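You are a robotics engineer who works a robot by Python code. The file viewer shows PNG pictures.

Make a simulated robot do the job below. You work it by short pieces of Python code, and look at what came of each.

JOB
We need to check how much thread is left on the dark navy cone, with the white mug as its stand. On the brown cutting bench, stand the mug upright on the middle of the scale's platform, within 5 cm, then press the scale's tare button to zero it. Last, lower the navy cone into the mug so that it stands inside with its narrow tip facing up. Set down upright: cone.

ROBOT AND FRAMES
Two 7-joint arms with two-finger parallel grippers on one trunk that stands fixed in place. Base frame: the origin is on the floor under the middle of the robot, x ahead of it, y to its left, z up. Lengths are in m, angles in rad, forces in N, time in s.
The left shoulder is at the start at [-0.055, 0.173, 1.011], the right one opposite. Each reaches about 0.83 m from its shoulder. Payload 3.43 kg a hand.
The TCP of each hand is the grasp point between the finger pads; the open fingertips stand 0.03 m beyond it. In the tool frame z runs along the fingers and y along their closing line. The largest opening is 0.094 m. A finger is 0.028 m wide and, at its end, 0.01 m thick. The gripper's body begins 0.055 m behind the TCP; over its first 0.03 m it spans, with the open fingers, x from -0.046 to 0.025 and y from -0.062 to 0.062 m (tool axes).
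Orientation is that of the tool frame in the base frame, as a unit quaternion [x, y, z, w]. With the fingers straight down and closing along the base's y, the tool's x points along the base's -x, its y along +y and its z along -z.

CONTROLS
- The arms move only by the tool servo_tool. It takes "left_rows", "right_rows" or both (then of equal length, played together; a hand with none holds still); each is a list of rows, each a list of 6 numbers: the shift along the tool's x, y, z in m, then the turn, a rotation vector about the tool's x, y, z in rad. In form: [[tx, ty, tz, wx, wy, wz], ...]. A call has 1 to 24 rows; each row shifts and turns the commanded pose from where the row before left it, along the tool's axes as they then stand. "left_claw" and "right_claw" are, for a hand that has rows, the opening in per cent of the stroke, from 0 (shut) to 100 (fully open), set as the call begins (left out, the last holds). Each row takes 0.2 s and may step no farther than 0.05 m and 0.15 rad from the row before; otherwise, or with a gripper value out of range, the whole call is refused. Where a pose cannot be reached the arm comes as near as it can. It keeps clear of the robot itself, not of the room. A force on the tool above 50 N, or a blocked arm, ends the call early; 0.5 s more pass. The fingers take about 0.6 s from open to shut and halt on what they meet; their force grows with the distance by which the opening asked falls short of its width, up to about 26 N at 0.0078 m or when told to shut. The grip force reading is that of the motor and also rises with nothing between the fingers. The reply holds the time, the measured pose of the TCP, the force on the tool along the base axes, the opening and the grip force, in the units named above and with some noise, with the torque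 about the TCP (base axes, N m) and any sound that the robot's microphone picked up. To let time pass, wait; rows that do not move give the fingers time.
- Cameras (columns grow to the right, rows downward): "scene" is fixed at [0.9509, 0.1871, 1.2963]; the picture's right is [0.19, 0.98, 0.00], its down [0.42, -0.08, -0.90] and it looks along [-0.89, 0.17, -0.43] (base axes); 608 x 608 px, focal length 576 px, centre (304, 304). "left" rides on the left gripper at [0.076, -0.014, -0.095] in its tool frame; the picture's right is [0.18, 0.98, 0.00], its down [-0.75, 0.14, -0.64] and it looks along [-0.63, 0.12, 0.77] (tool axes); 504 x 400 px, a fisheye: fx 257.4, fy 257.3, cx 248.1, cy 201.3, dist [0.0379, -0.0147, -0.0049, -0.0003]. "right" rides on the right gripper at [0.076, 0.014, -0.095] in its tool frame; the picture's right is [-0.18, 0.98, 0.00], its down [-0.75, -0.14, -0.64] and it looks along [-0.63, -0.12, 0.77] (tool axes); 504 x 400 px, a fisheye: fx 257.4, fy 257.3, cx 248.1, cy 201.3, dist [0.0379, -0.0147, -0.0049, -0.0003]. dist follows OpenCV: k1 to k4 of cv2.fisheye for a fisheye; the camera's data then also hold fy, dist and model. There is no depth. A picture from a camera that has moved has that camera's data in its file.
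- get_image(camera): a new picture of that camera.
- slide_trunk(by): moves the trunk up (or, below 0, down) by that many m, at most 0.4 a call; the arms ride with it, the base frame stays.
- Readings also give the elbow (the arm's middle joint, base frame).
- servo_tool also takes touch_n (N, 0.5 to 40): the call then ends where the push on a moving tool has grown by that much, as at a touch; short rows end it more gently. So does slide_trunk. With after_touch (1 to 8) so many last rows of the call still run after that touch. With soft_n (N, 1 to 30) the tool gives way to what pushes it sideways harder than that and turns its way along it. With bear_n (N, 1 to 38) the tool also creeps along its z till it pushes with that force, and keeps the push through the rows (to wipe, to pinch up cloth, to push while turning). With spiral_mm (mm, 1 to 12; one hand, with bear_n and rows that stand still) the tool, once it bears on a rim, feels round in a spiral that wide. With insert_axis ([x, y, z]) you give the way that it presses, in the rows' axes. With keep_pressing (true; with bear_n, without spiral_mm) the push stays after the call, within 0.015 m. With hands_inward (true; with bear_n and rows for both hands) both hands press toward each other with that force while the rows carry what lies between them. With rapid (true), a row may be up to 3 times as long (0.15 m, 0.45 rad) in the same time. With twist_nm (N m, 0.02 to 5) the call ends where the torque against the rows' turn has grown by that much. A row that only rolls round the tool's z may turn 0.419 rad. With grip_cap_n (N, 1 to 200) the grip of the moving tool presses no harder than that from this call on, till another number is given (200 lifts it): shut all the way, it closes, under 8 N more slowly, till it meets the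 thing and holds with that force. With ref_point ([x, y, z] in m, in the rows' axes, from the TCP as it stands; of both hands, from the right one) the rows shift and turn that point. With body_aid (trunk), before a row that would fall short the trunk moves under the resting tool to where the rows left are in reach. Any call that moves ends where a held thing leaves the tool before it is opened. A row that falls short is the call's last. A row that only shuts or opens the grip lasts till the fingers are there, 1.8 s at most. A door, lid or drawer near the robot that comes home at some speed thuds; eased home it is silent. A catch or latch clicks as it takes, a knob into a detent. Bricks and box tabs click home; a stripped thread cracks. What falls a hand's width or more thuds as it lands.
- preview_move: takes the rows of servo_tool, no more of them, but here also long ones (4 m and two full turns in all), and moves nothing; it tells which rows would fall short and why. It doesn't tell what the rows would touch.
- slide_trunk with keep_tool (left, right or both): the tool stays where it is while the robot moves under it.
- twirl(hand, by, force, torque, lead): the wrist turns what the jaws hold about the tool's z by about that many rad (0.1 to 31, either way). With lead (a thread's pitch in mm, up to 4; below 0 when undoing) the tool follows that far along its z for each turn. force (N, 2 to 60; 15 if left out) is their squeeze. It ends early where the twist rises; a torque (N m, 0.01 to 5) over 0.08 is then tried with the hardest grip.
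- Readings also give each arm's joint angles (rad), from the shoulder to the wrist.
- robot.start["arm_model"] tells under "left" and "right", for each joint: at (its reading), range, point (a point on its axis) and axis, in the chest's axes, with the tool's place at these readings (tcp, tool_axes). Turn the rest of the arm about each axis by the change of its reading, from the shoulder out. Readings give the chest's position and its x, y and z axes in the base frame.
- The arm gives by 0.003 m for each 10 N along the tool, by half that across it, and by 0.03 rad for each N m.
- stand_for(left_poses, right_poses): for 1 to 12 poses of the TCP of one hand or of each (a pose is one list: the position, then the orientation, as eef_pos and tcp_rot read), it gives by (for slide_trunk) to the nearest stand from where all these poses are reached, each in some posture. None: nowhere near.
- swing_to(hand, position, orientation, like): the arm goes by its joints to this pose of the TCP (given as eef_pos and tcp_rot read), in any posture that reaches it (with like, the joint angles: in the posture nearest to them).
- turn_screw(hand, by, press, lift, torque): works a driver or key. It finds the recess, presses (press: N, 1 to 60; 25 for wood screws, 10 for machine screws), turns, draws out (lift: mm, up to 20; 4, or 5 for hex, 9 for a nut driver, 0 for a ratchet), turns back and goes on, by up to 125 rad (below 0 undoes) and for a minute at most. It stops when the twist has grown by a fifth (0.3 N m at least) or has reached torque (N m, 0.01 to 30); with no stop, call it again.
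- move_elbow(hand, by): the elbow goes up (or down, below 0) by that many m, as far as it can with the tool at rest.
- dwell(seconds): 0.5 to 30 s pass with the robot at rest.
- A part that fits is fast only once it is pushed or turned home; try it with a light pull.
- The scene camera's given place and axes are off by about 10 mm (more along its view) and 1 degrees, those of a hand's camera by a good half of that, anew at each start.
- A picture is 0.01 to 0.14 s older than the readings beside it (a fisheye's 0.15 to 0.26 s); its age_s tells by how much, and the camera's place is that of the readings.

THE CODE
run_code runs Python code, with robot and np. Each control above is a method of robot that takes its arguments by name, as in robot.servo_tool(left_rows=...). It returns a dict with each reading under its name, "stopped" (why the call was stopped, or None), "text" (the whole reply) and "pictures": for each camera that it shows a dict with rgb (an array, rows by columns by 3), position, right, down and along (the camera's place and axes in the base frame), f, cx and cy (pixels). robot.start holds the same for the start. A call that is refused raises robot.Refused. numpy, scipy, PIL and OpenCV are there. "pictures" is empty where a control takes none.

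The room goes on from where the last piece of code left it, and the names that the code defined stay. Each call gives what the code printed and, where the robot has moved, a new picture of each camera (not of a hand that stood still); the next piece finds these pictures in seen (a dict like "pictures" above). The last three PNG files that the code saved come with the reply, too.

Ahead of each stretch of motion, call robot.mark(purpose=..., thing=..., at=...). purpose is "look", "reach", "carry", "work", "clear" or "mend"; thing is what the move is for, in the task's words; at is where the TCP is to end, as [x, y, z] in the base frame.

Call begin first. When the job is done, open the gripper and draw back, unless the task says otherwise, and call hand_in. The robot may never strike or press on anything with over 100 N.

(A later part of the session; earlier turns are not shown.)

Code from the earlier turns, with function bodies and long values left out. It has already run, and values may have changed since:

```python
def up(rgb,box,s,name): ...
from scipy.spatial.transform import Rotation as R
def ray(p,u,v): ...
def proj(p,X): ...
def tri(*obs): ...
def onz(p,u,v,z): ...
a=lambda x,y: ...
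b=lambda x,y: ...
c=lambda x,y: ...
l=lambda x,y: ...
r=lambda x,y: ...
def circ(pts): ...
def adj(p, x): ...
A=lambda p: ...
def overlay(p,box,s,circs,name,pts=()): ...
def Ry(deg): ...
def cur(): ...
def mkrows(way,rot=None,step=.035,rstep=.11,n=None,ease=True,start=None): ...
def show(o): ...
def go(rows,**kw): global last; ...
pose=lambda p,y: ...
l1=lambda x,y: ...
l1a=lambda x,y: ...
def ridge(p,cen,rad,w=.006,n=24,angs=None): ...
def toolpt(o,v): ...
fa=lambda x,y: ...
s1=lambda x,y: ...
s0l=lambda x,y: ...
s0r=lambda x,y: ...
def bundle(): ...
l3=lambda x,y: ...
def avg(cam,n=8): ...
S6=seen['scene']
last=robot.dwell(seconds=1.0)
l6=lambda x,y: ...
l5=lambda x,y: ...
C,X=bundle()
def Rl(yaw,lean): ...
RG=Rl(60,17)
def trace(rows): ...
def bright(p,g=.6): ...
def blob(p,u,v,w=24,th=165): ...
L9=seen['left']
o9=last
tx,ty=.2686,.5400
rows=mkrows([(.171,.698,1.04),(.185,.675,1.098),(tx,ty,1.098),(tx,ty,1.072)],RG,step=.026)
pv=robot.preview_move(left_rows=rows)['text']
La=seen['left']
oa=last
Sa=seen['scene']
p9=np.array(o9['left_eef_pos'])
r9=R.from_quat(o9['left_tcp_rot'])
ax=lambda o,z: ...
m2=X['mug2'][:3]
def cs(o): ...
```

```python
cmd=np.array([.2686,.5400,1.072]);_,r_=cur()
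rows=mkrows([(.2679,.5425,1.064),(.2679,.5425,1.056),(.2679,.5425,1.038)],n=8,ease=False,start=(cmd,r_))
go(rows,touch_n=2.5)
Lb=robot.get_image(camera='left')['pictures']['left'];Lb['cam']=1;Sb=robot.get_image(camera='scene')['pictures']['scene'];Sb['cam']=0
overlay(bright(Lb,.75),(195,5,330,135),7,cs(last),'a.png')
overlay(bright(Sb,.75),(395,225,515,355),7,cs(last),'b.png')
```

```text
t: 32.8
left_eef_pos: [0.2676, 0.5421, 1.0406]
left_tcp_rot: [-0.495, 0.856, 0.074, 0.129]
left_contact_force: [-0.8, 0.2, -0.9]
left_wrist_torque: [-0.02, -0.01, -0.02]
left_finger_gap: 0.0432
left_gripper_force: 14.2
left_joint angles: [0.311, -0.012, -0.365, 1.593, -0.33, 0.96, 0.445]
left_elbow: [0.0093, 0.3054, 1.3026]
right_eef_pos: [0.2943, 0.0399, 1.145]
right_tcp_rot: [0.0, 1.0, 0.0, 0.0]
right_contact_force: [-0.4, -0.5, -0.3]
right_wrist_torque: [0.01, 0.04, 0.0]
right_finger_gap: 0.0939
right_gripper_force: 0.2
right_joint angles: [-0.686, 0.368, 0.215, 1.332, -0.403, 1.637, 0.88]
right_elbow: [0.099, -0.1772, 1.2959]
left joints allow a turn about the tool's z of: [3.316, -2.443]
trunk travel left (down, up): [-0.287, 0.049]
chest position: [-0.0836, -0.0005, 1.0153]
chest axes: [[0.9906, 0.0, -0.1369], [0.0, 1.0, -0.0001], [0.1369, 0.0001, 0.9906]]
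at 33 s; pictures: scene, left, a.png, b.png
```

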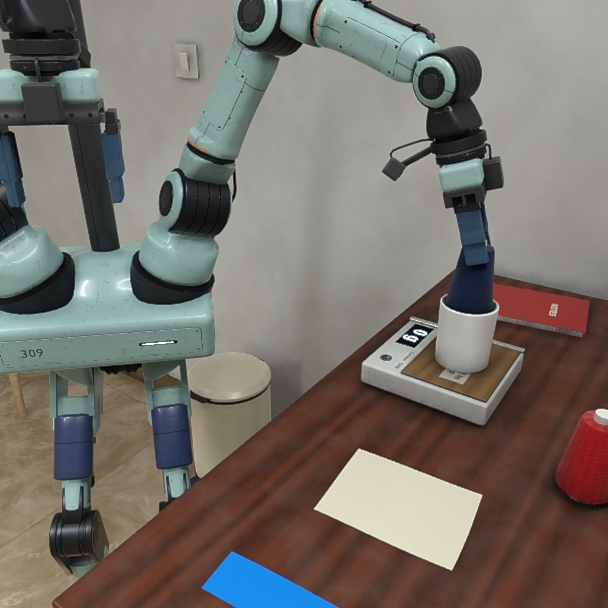

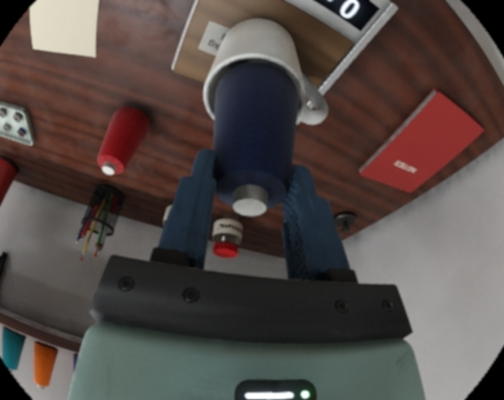

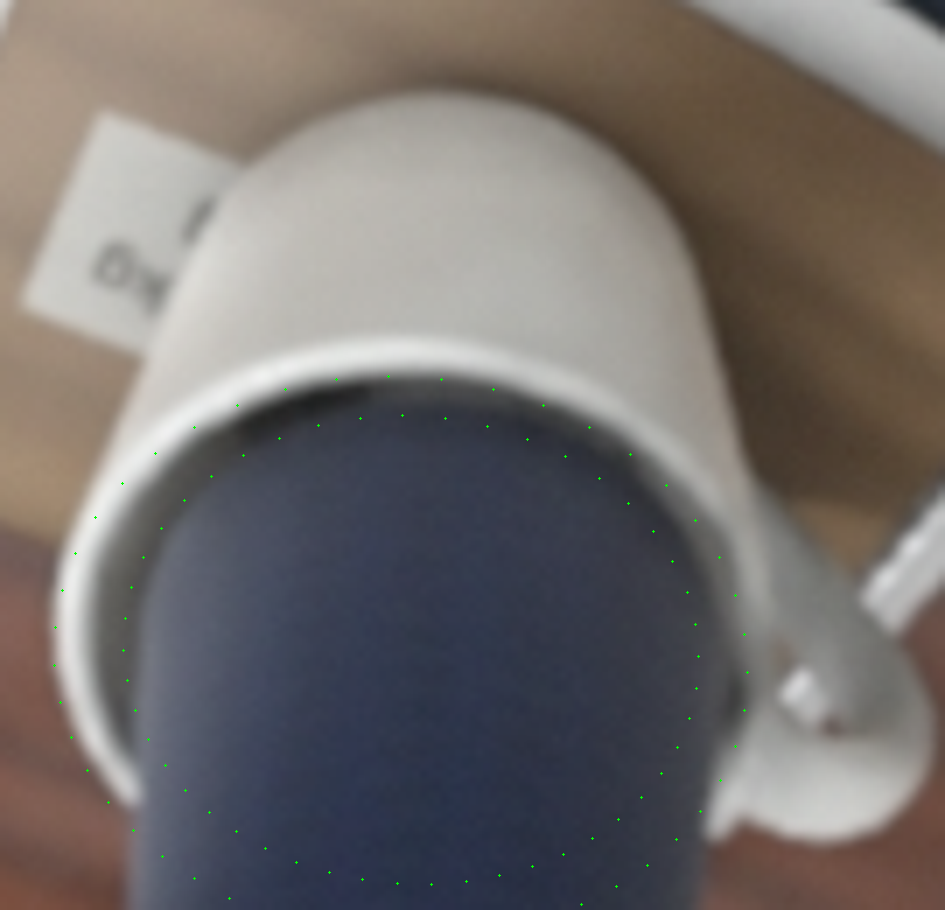

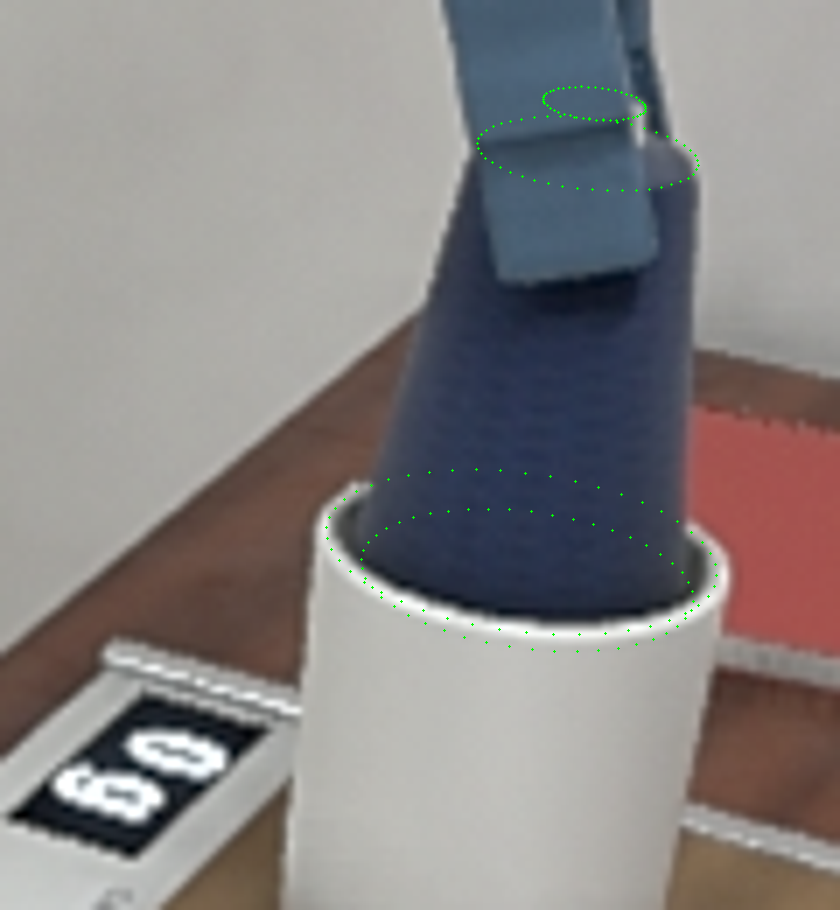

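```python
_,r_=cur()
rows=[[*r_.inv().apply(d),0,0,0] for d in [(0.00003,-0.00006,-.005)]*12+[(0,0,-.003)]+[(0,0,-.002)]*8]
go(rows,touch_n=2.5)
Lb=robot.get_image(camera='left')['pictures']['left'];Lb['cam']=1;Sb=robot.get_image(camera='scene')['pictures']['scene'];Sb['cam']=0
up(bright(Lb,.75)['rgb'],(150,50,360,260),4.5,'a.png')
up(bright(Sb,.75)['rgb'],(390,260,520,390),7,'b.png')
```

```text
t: 36.9
left_eef_pos: [0.2685, 0.5411, 0.9703]
left_tcp_rot: [-0.495, 0.856, 0.074, 0.129]
left_contact_force: [-0.4, -0.9, -1.0]
left_wrist_torque: [-0.03, -0.02, 0.0]
left_finger_gap: 0.0432
left_gripper_force: 14.6
left_joint angles: [0.34, 0.066, -0.391, 1.726, -0.314, 0.747, 0.459]
left_elbow: [0.0304, 0.3105, 1.2915]
right_eef_pos: [0.2942, 0.0399, 1.145]
right_tcp_rot: [0.0, 1.0, 0.0, 0.0]
right_contact_force: [-0.8, 1.2, 0.0]
right_wrist_torque: [-0.02, 0.01, -0.01]
right_finger_gap: 0.0939
right_gripper_force: 0.0
right_joint angles: [-0.686, 0.368, 0.215, 1.332, -0.403, 1.637, 0.88]
right_elbow: [0.099, -0.1772, 1.2959]
left joints allow a turn about the tool's z of: [3.491, -2.618]
trunk travel left (down, up): [-0.287, 0.049]
chest position: [-0.0836, -0.0006, 1.0153]
chest axes: [[0.9906, 0.0, -0.1369], [0.0, 1.0, 0.0], [0.1369, 0.0, 0.9906]]
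stopped in row 18 (left hand): the force on the tool changed by as much as was asked; the commanded pose now lies on the row's line, as far along as the tool got
at 37 s; pictures: scene, left, a.png, b.png
```

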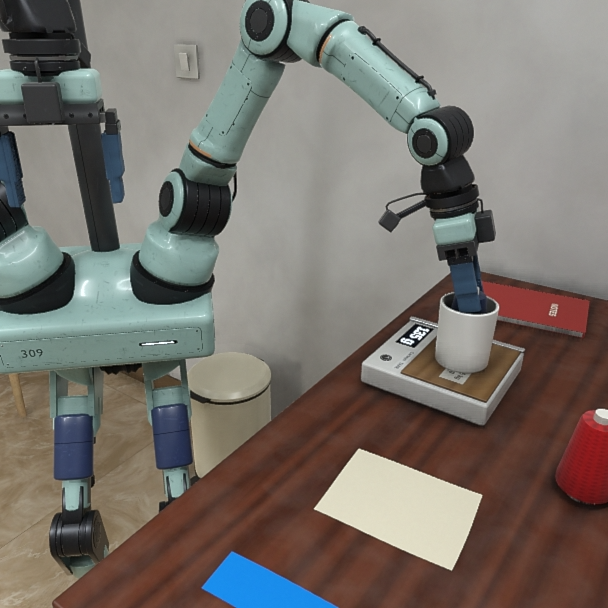

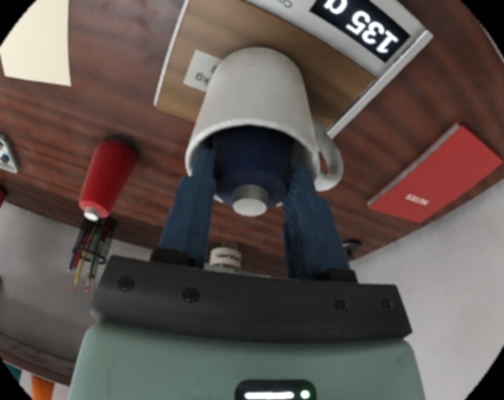

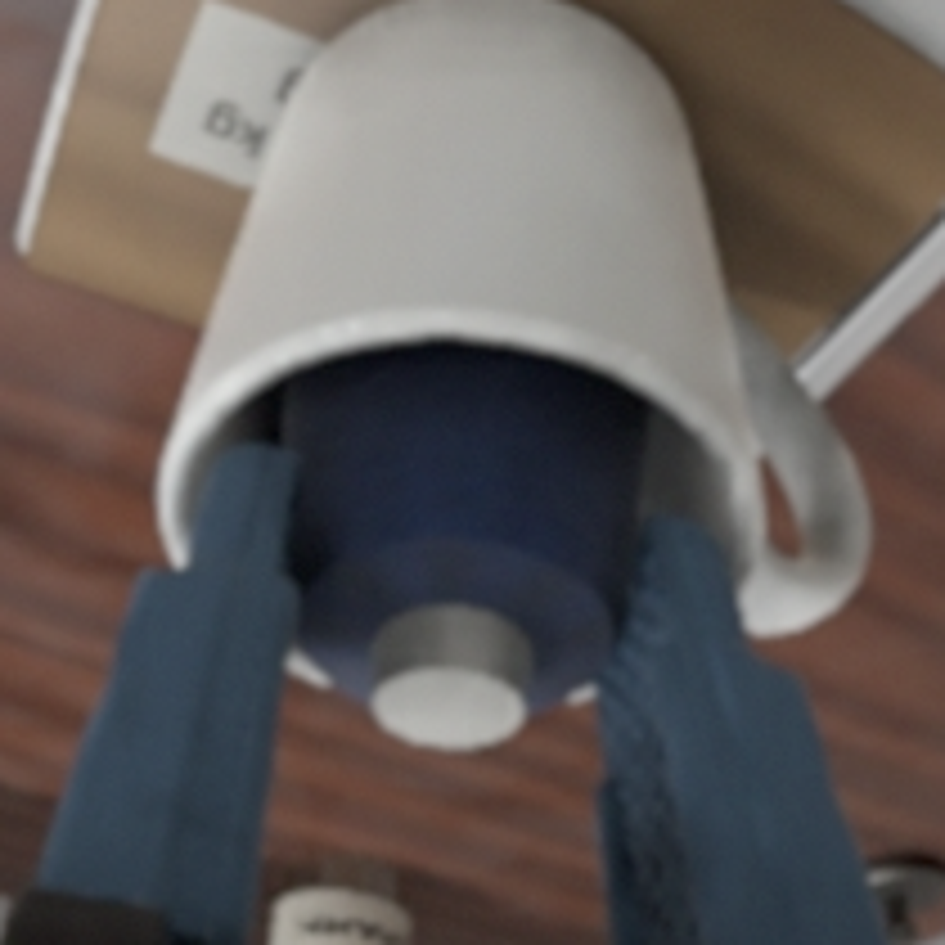

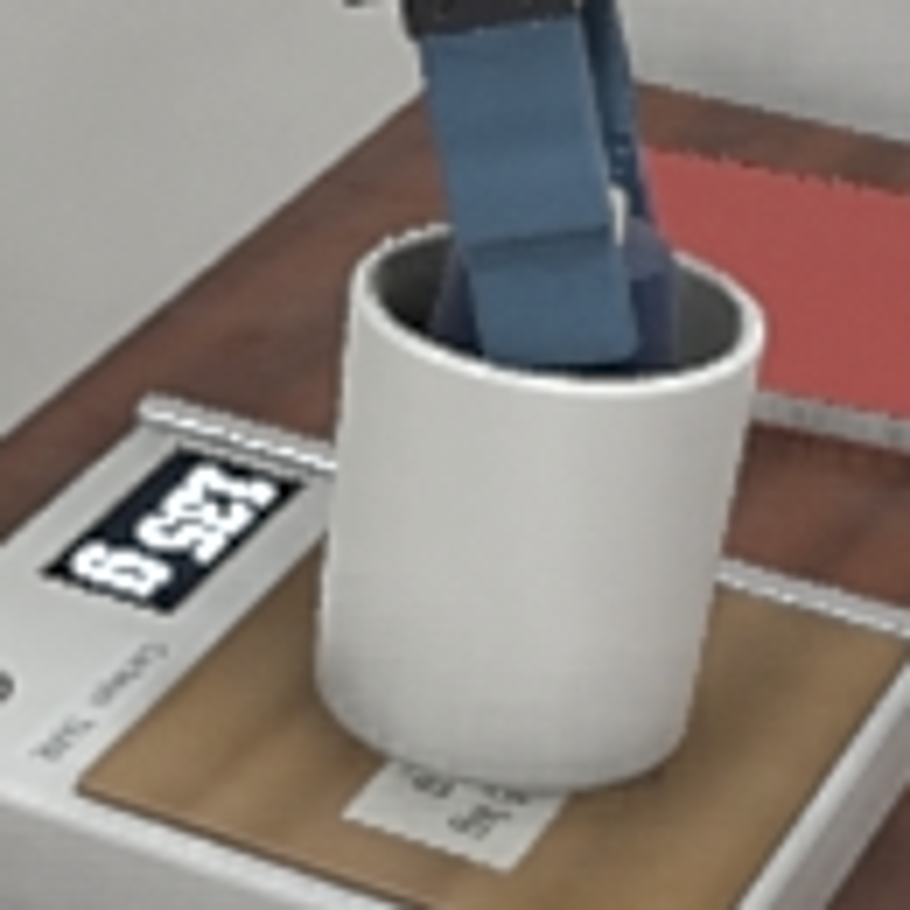

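```python
p,r_=cur()
robot.mark(purpose='clear',thing='dark navy cone',at=[.225,.45,1.10])
go([[0]*6]*2,left_claw=51)
if last['left_finger_gap']>.046:
    p,r_=cur()
    go(mkrows([p+[0,0,.04]],n=3))
    if last['stopped'] is None:
        go(mkrows([(.262,.53,1.07),(.225,.45,1.10)],Rl(60,5),step=.035),left_claw=100,grip_cap_n=200)
```

```text
t: 37.7
left_eef_pos: [0.2688, 0.5411, 0.9704]
left_tcp_rot: [-0.495, 0.856, 0.074, 0.13]
left_contact_force: [0.8, -0.5, 0.9]
left_mean force: [0.38, -0.18, -0.06]
left_wrist_torque: [-0.01, -0.01, -0.04]
left_finger_gap: 0.0483
left_gripper_force: 0.1
left_joint angles: [0.34, 0.066, -0.391, 1.726, -0.314, 0.745, 0.457]
left_elbow: [0.0304, 0.3105, 1.2915]
right_eef_pos: [0.2943, 0.0398, 1.145]
right_tcp_rot: [0.0, 1.0, 0.0, 0.0]
right_contact_force: [0.0, 0.3, 0.0]
right_mean force: [-0.33, 0.12, -0.33]
right_wrist_torque: [0.03, 0.0, -0.03]
right_finger_gap: 0.0939
right_gripper_force: 0.0
right_joint angles: [-0.686, 0.368, 0.215, 1.332, -0.403, 1.637, 0.88]
right_elbow: [0.099, -0.1772, 1.2959]
left joints allow a turn about the tool's z of: [3.491, -2.618]
trunk travel left (down, up): [-0.287, 0.049]
chest position: [-0.0835, -0.0006, 1.0153]
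chest axes: [[0.9906, 0.0, -0.1369], [0.0, 1.0, 0.0], [0.1369, 0.0, 0.9906]]
t: 38.9
left_eef_pos: [0.2674, 0.5423, 1.0085]
left_tcp_rot: [-0.495, 0.856, 0.074, 0.129]
left_contact_force: [0.3, -0.2, -0.1]
left_wrist_torque: [0.0, -0.03, 0.01]
left_finger_gap: 0.0484
left_gripper_force: 0.0
left_joint angles: [0.321, 0.017, -0.377, 1.658, -0.325, 0.864, 0.454]
left_elbow: [0.0176, 0.3079, 1.2939]
right_eef_pos: [0.2942, 0.0398, 1.145]
right_tcp_rot: [0.0, 1.0, 0.0, 0.0]
right_contact_force: [0.3, -0.8, 0.3]
right_wrist_torque: [-0.03, 0.01, 0.01]
right_finger_gap: 0.0939
right_gripper_force: 0.0
right_joint angles: [-0.686, 0.368, 0.215, 1.332, -0.403, 1.637, 0.88]
right_elbow: [0.099, -0.1772, 1.2959]
left joints allow a turn about the tool's z of: [3.316, -2.443]
trunk travel left (down, up): [-0.287, 0.049]
chest position: [-0.0836, -0.0006, 1.0153]
chest axes: [[0.9906, 0.0, -0.1369], [0.0, 1.0, 0.0], [0.1369, 0.0, 0.9906]]
t: 40.7
left_eef_pos: [0.2257, 0.4509, 1.1014]
left_tcp_rot: [-0.498, 0.866, 0.022, 0.04]
left_contact_force: [0.9, 0.1, 1.0]
left_wrist_torque: [0.0, 0.0, -0.01]
left_finger_gap: 0.0937
left_gripper_force: 0.1
left_joint angles: [0.232, -0.202, -0.232, 1.63, -0.342, 1.346, 0.565]
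left_elbow: [-0.0447, 0.2839, 1.3151]
right_eef_pos: [0.2942, 0.0399, 1.145]
right_tcp_rot: [0.0, 1.0, 0.0, 0.0]
right_contact_force: [-0.2, 0.3, 0.3]
right_wrist_torque: [-0.01, -0.04, 0.01]
right_finger_gap: 0.0939
right_gripper_force: 0.0
right_joint angles: [-0.686, 0.368, 0.215, 1.332, -0.403, 1.637, 0.88]
right_elbow: [0.099, -0.1772, 1.2959]
left joints allow a turn about the tool's z of: [3.665, -2.443]
trunk travel left (down, up): [-0.287, 0.049]
chest position: [-0.0836, -0.0006, 1.0153]
chest axes: [[0.9906, 0.0, -0.1369], [0.0, 1.0, 0.0], [0.1369, 0.0, 0.9906]]
at 41 s; pictures: scene, left
```

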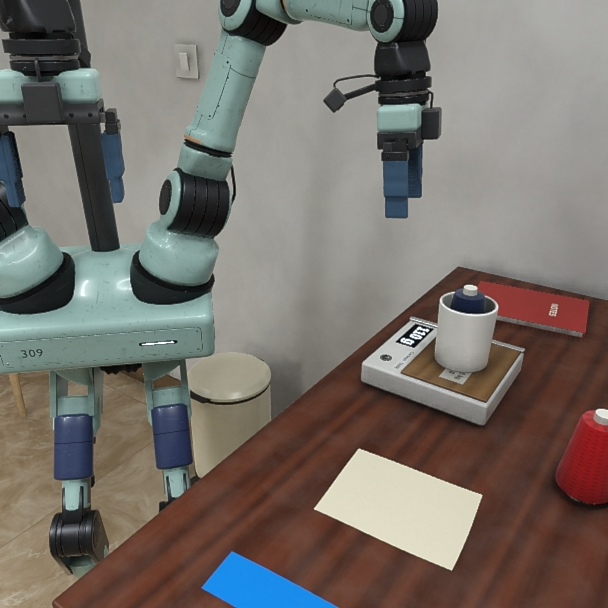

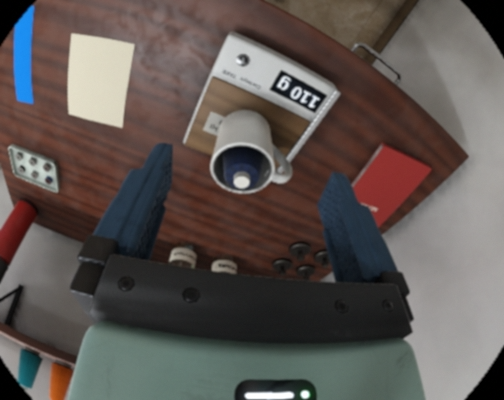

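```python
Lf=seen['left'];Lf['cam']=1;Sf=seen['scene'];Sf['cam']=0
pcn=(X['p2']+X['p3'])/2
for p_ in (Lf,Sf,S6):
    c_=circ([onz(A(p_),u,v,.94) for _,u,v in ridge(p_,m2,.038)]);print(c_,np.linalg.norm(c_[0]-pcn[:2]))
up(Lf['rgb'][::-1,::-1].copy(),(150,190,335,380),5,'a.png');up(Sf['rgb'],(350,270,540,430),5,'b.png')
```

```text
(array([0.2702, 0.5408]), 0.0765) 0.005879879176602734
(array([0.2708, 0.5438]), 0.0766) 0.002821360757287755
(array([0.2726, 0.544 ]), 0.075) 0.002912574638848523
at 41 s; pictures: a.png, b.png
```

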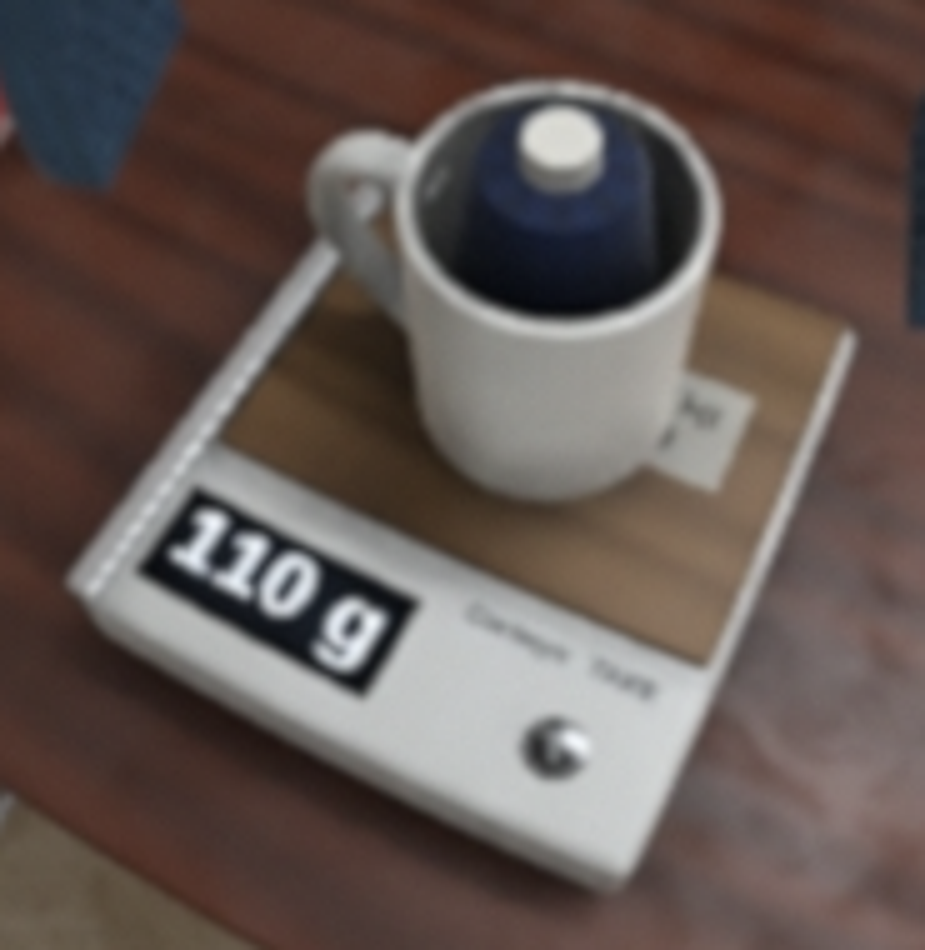

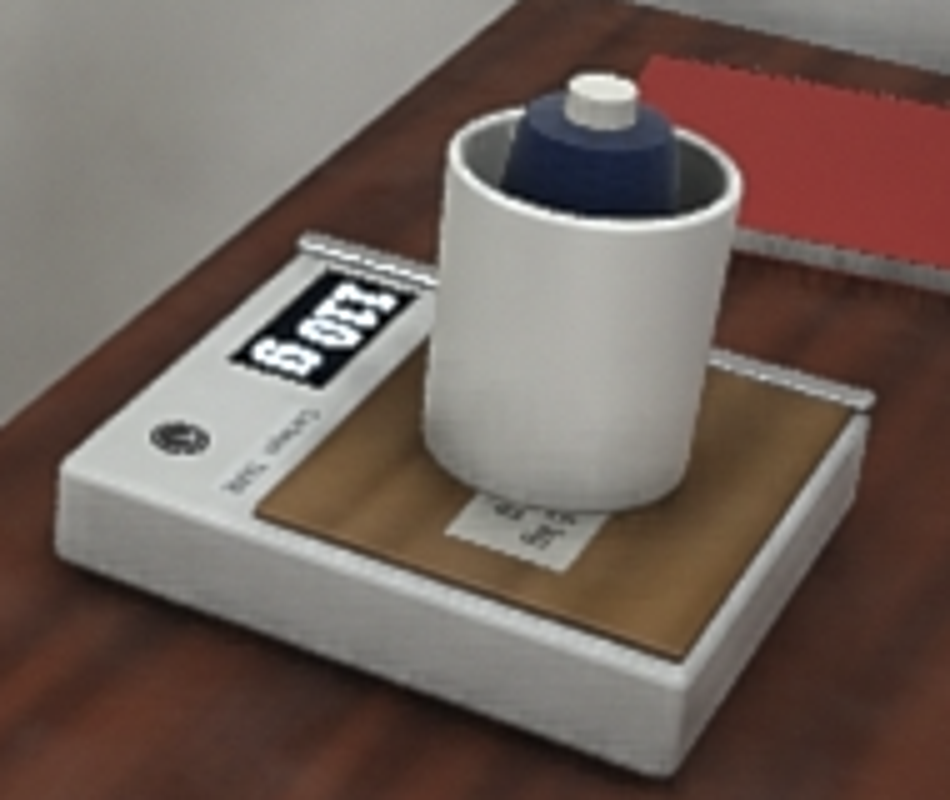

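Request:
hand_in()

```text
Handed in.
```

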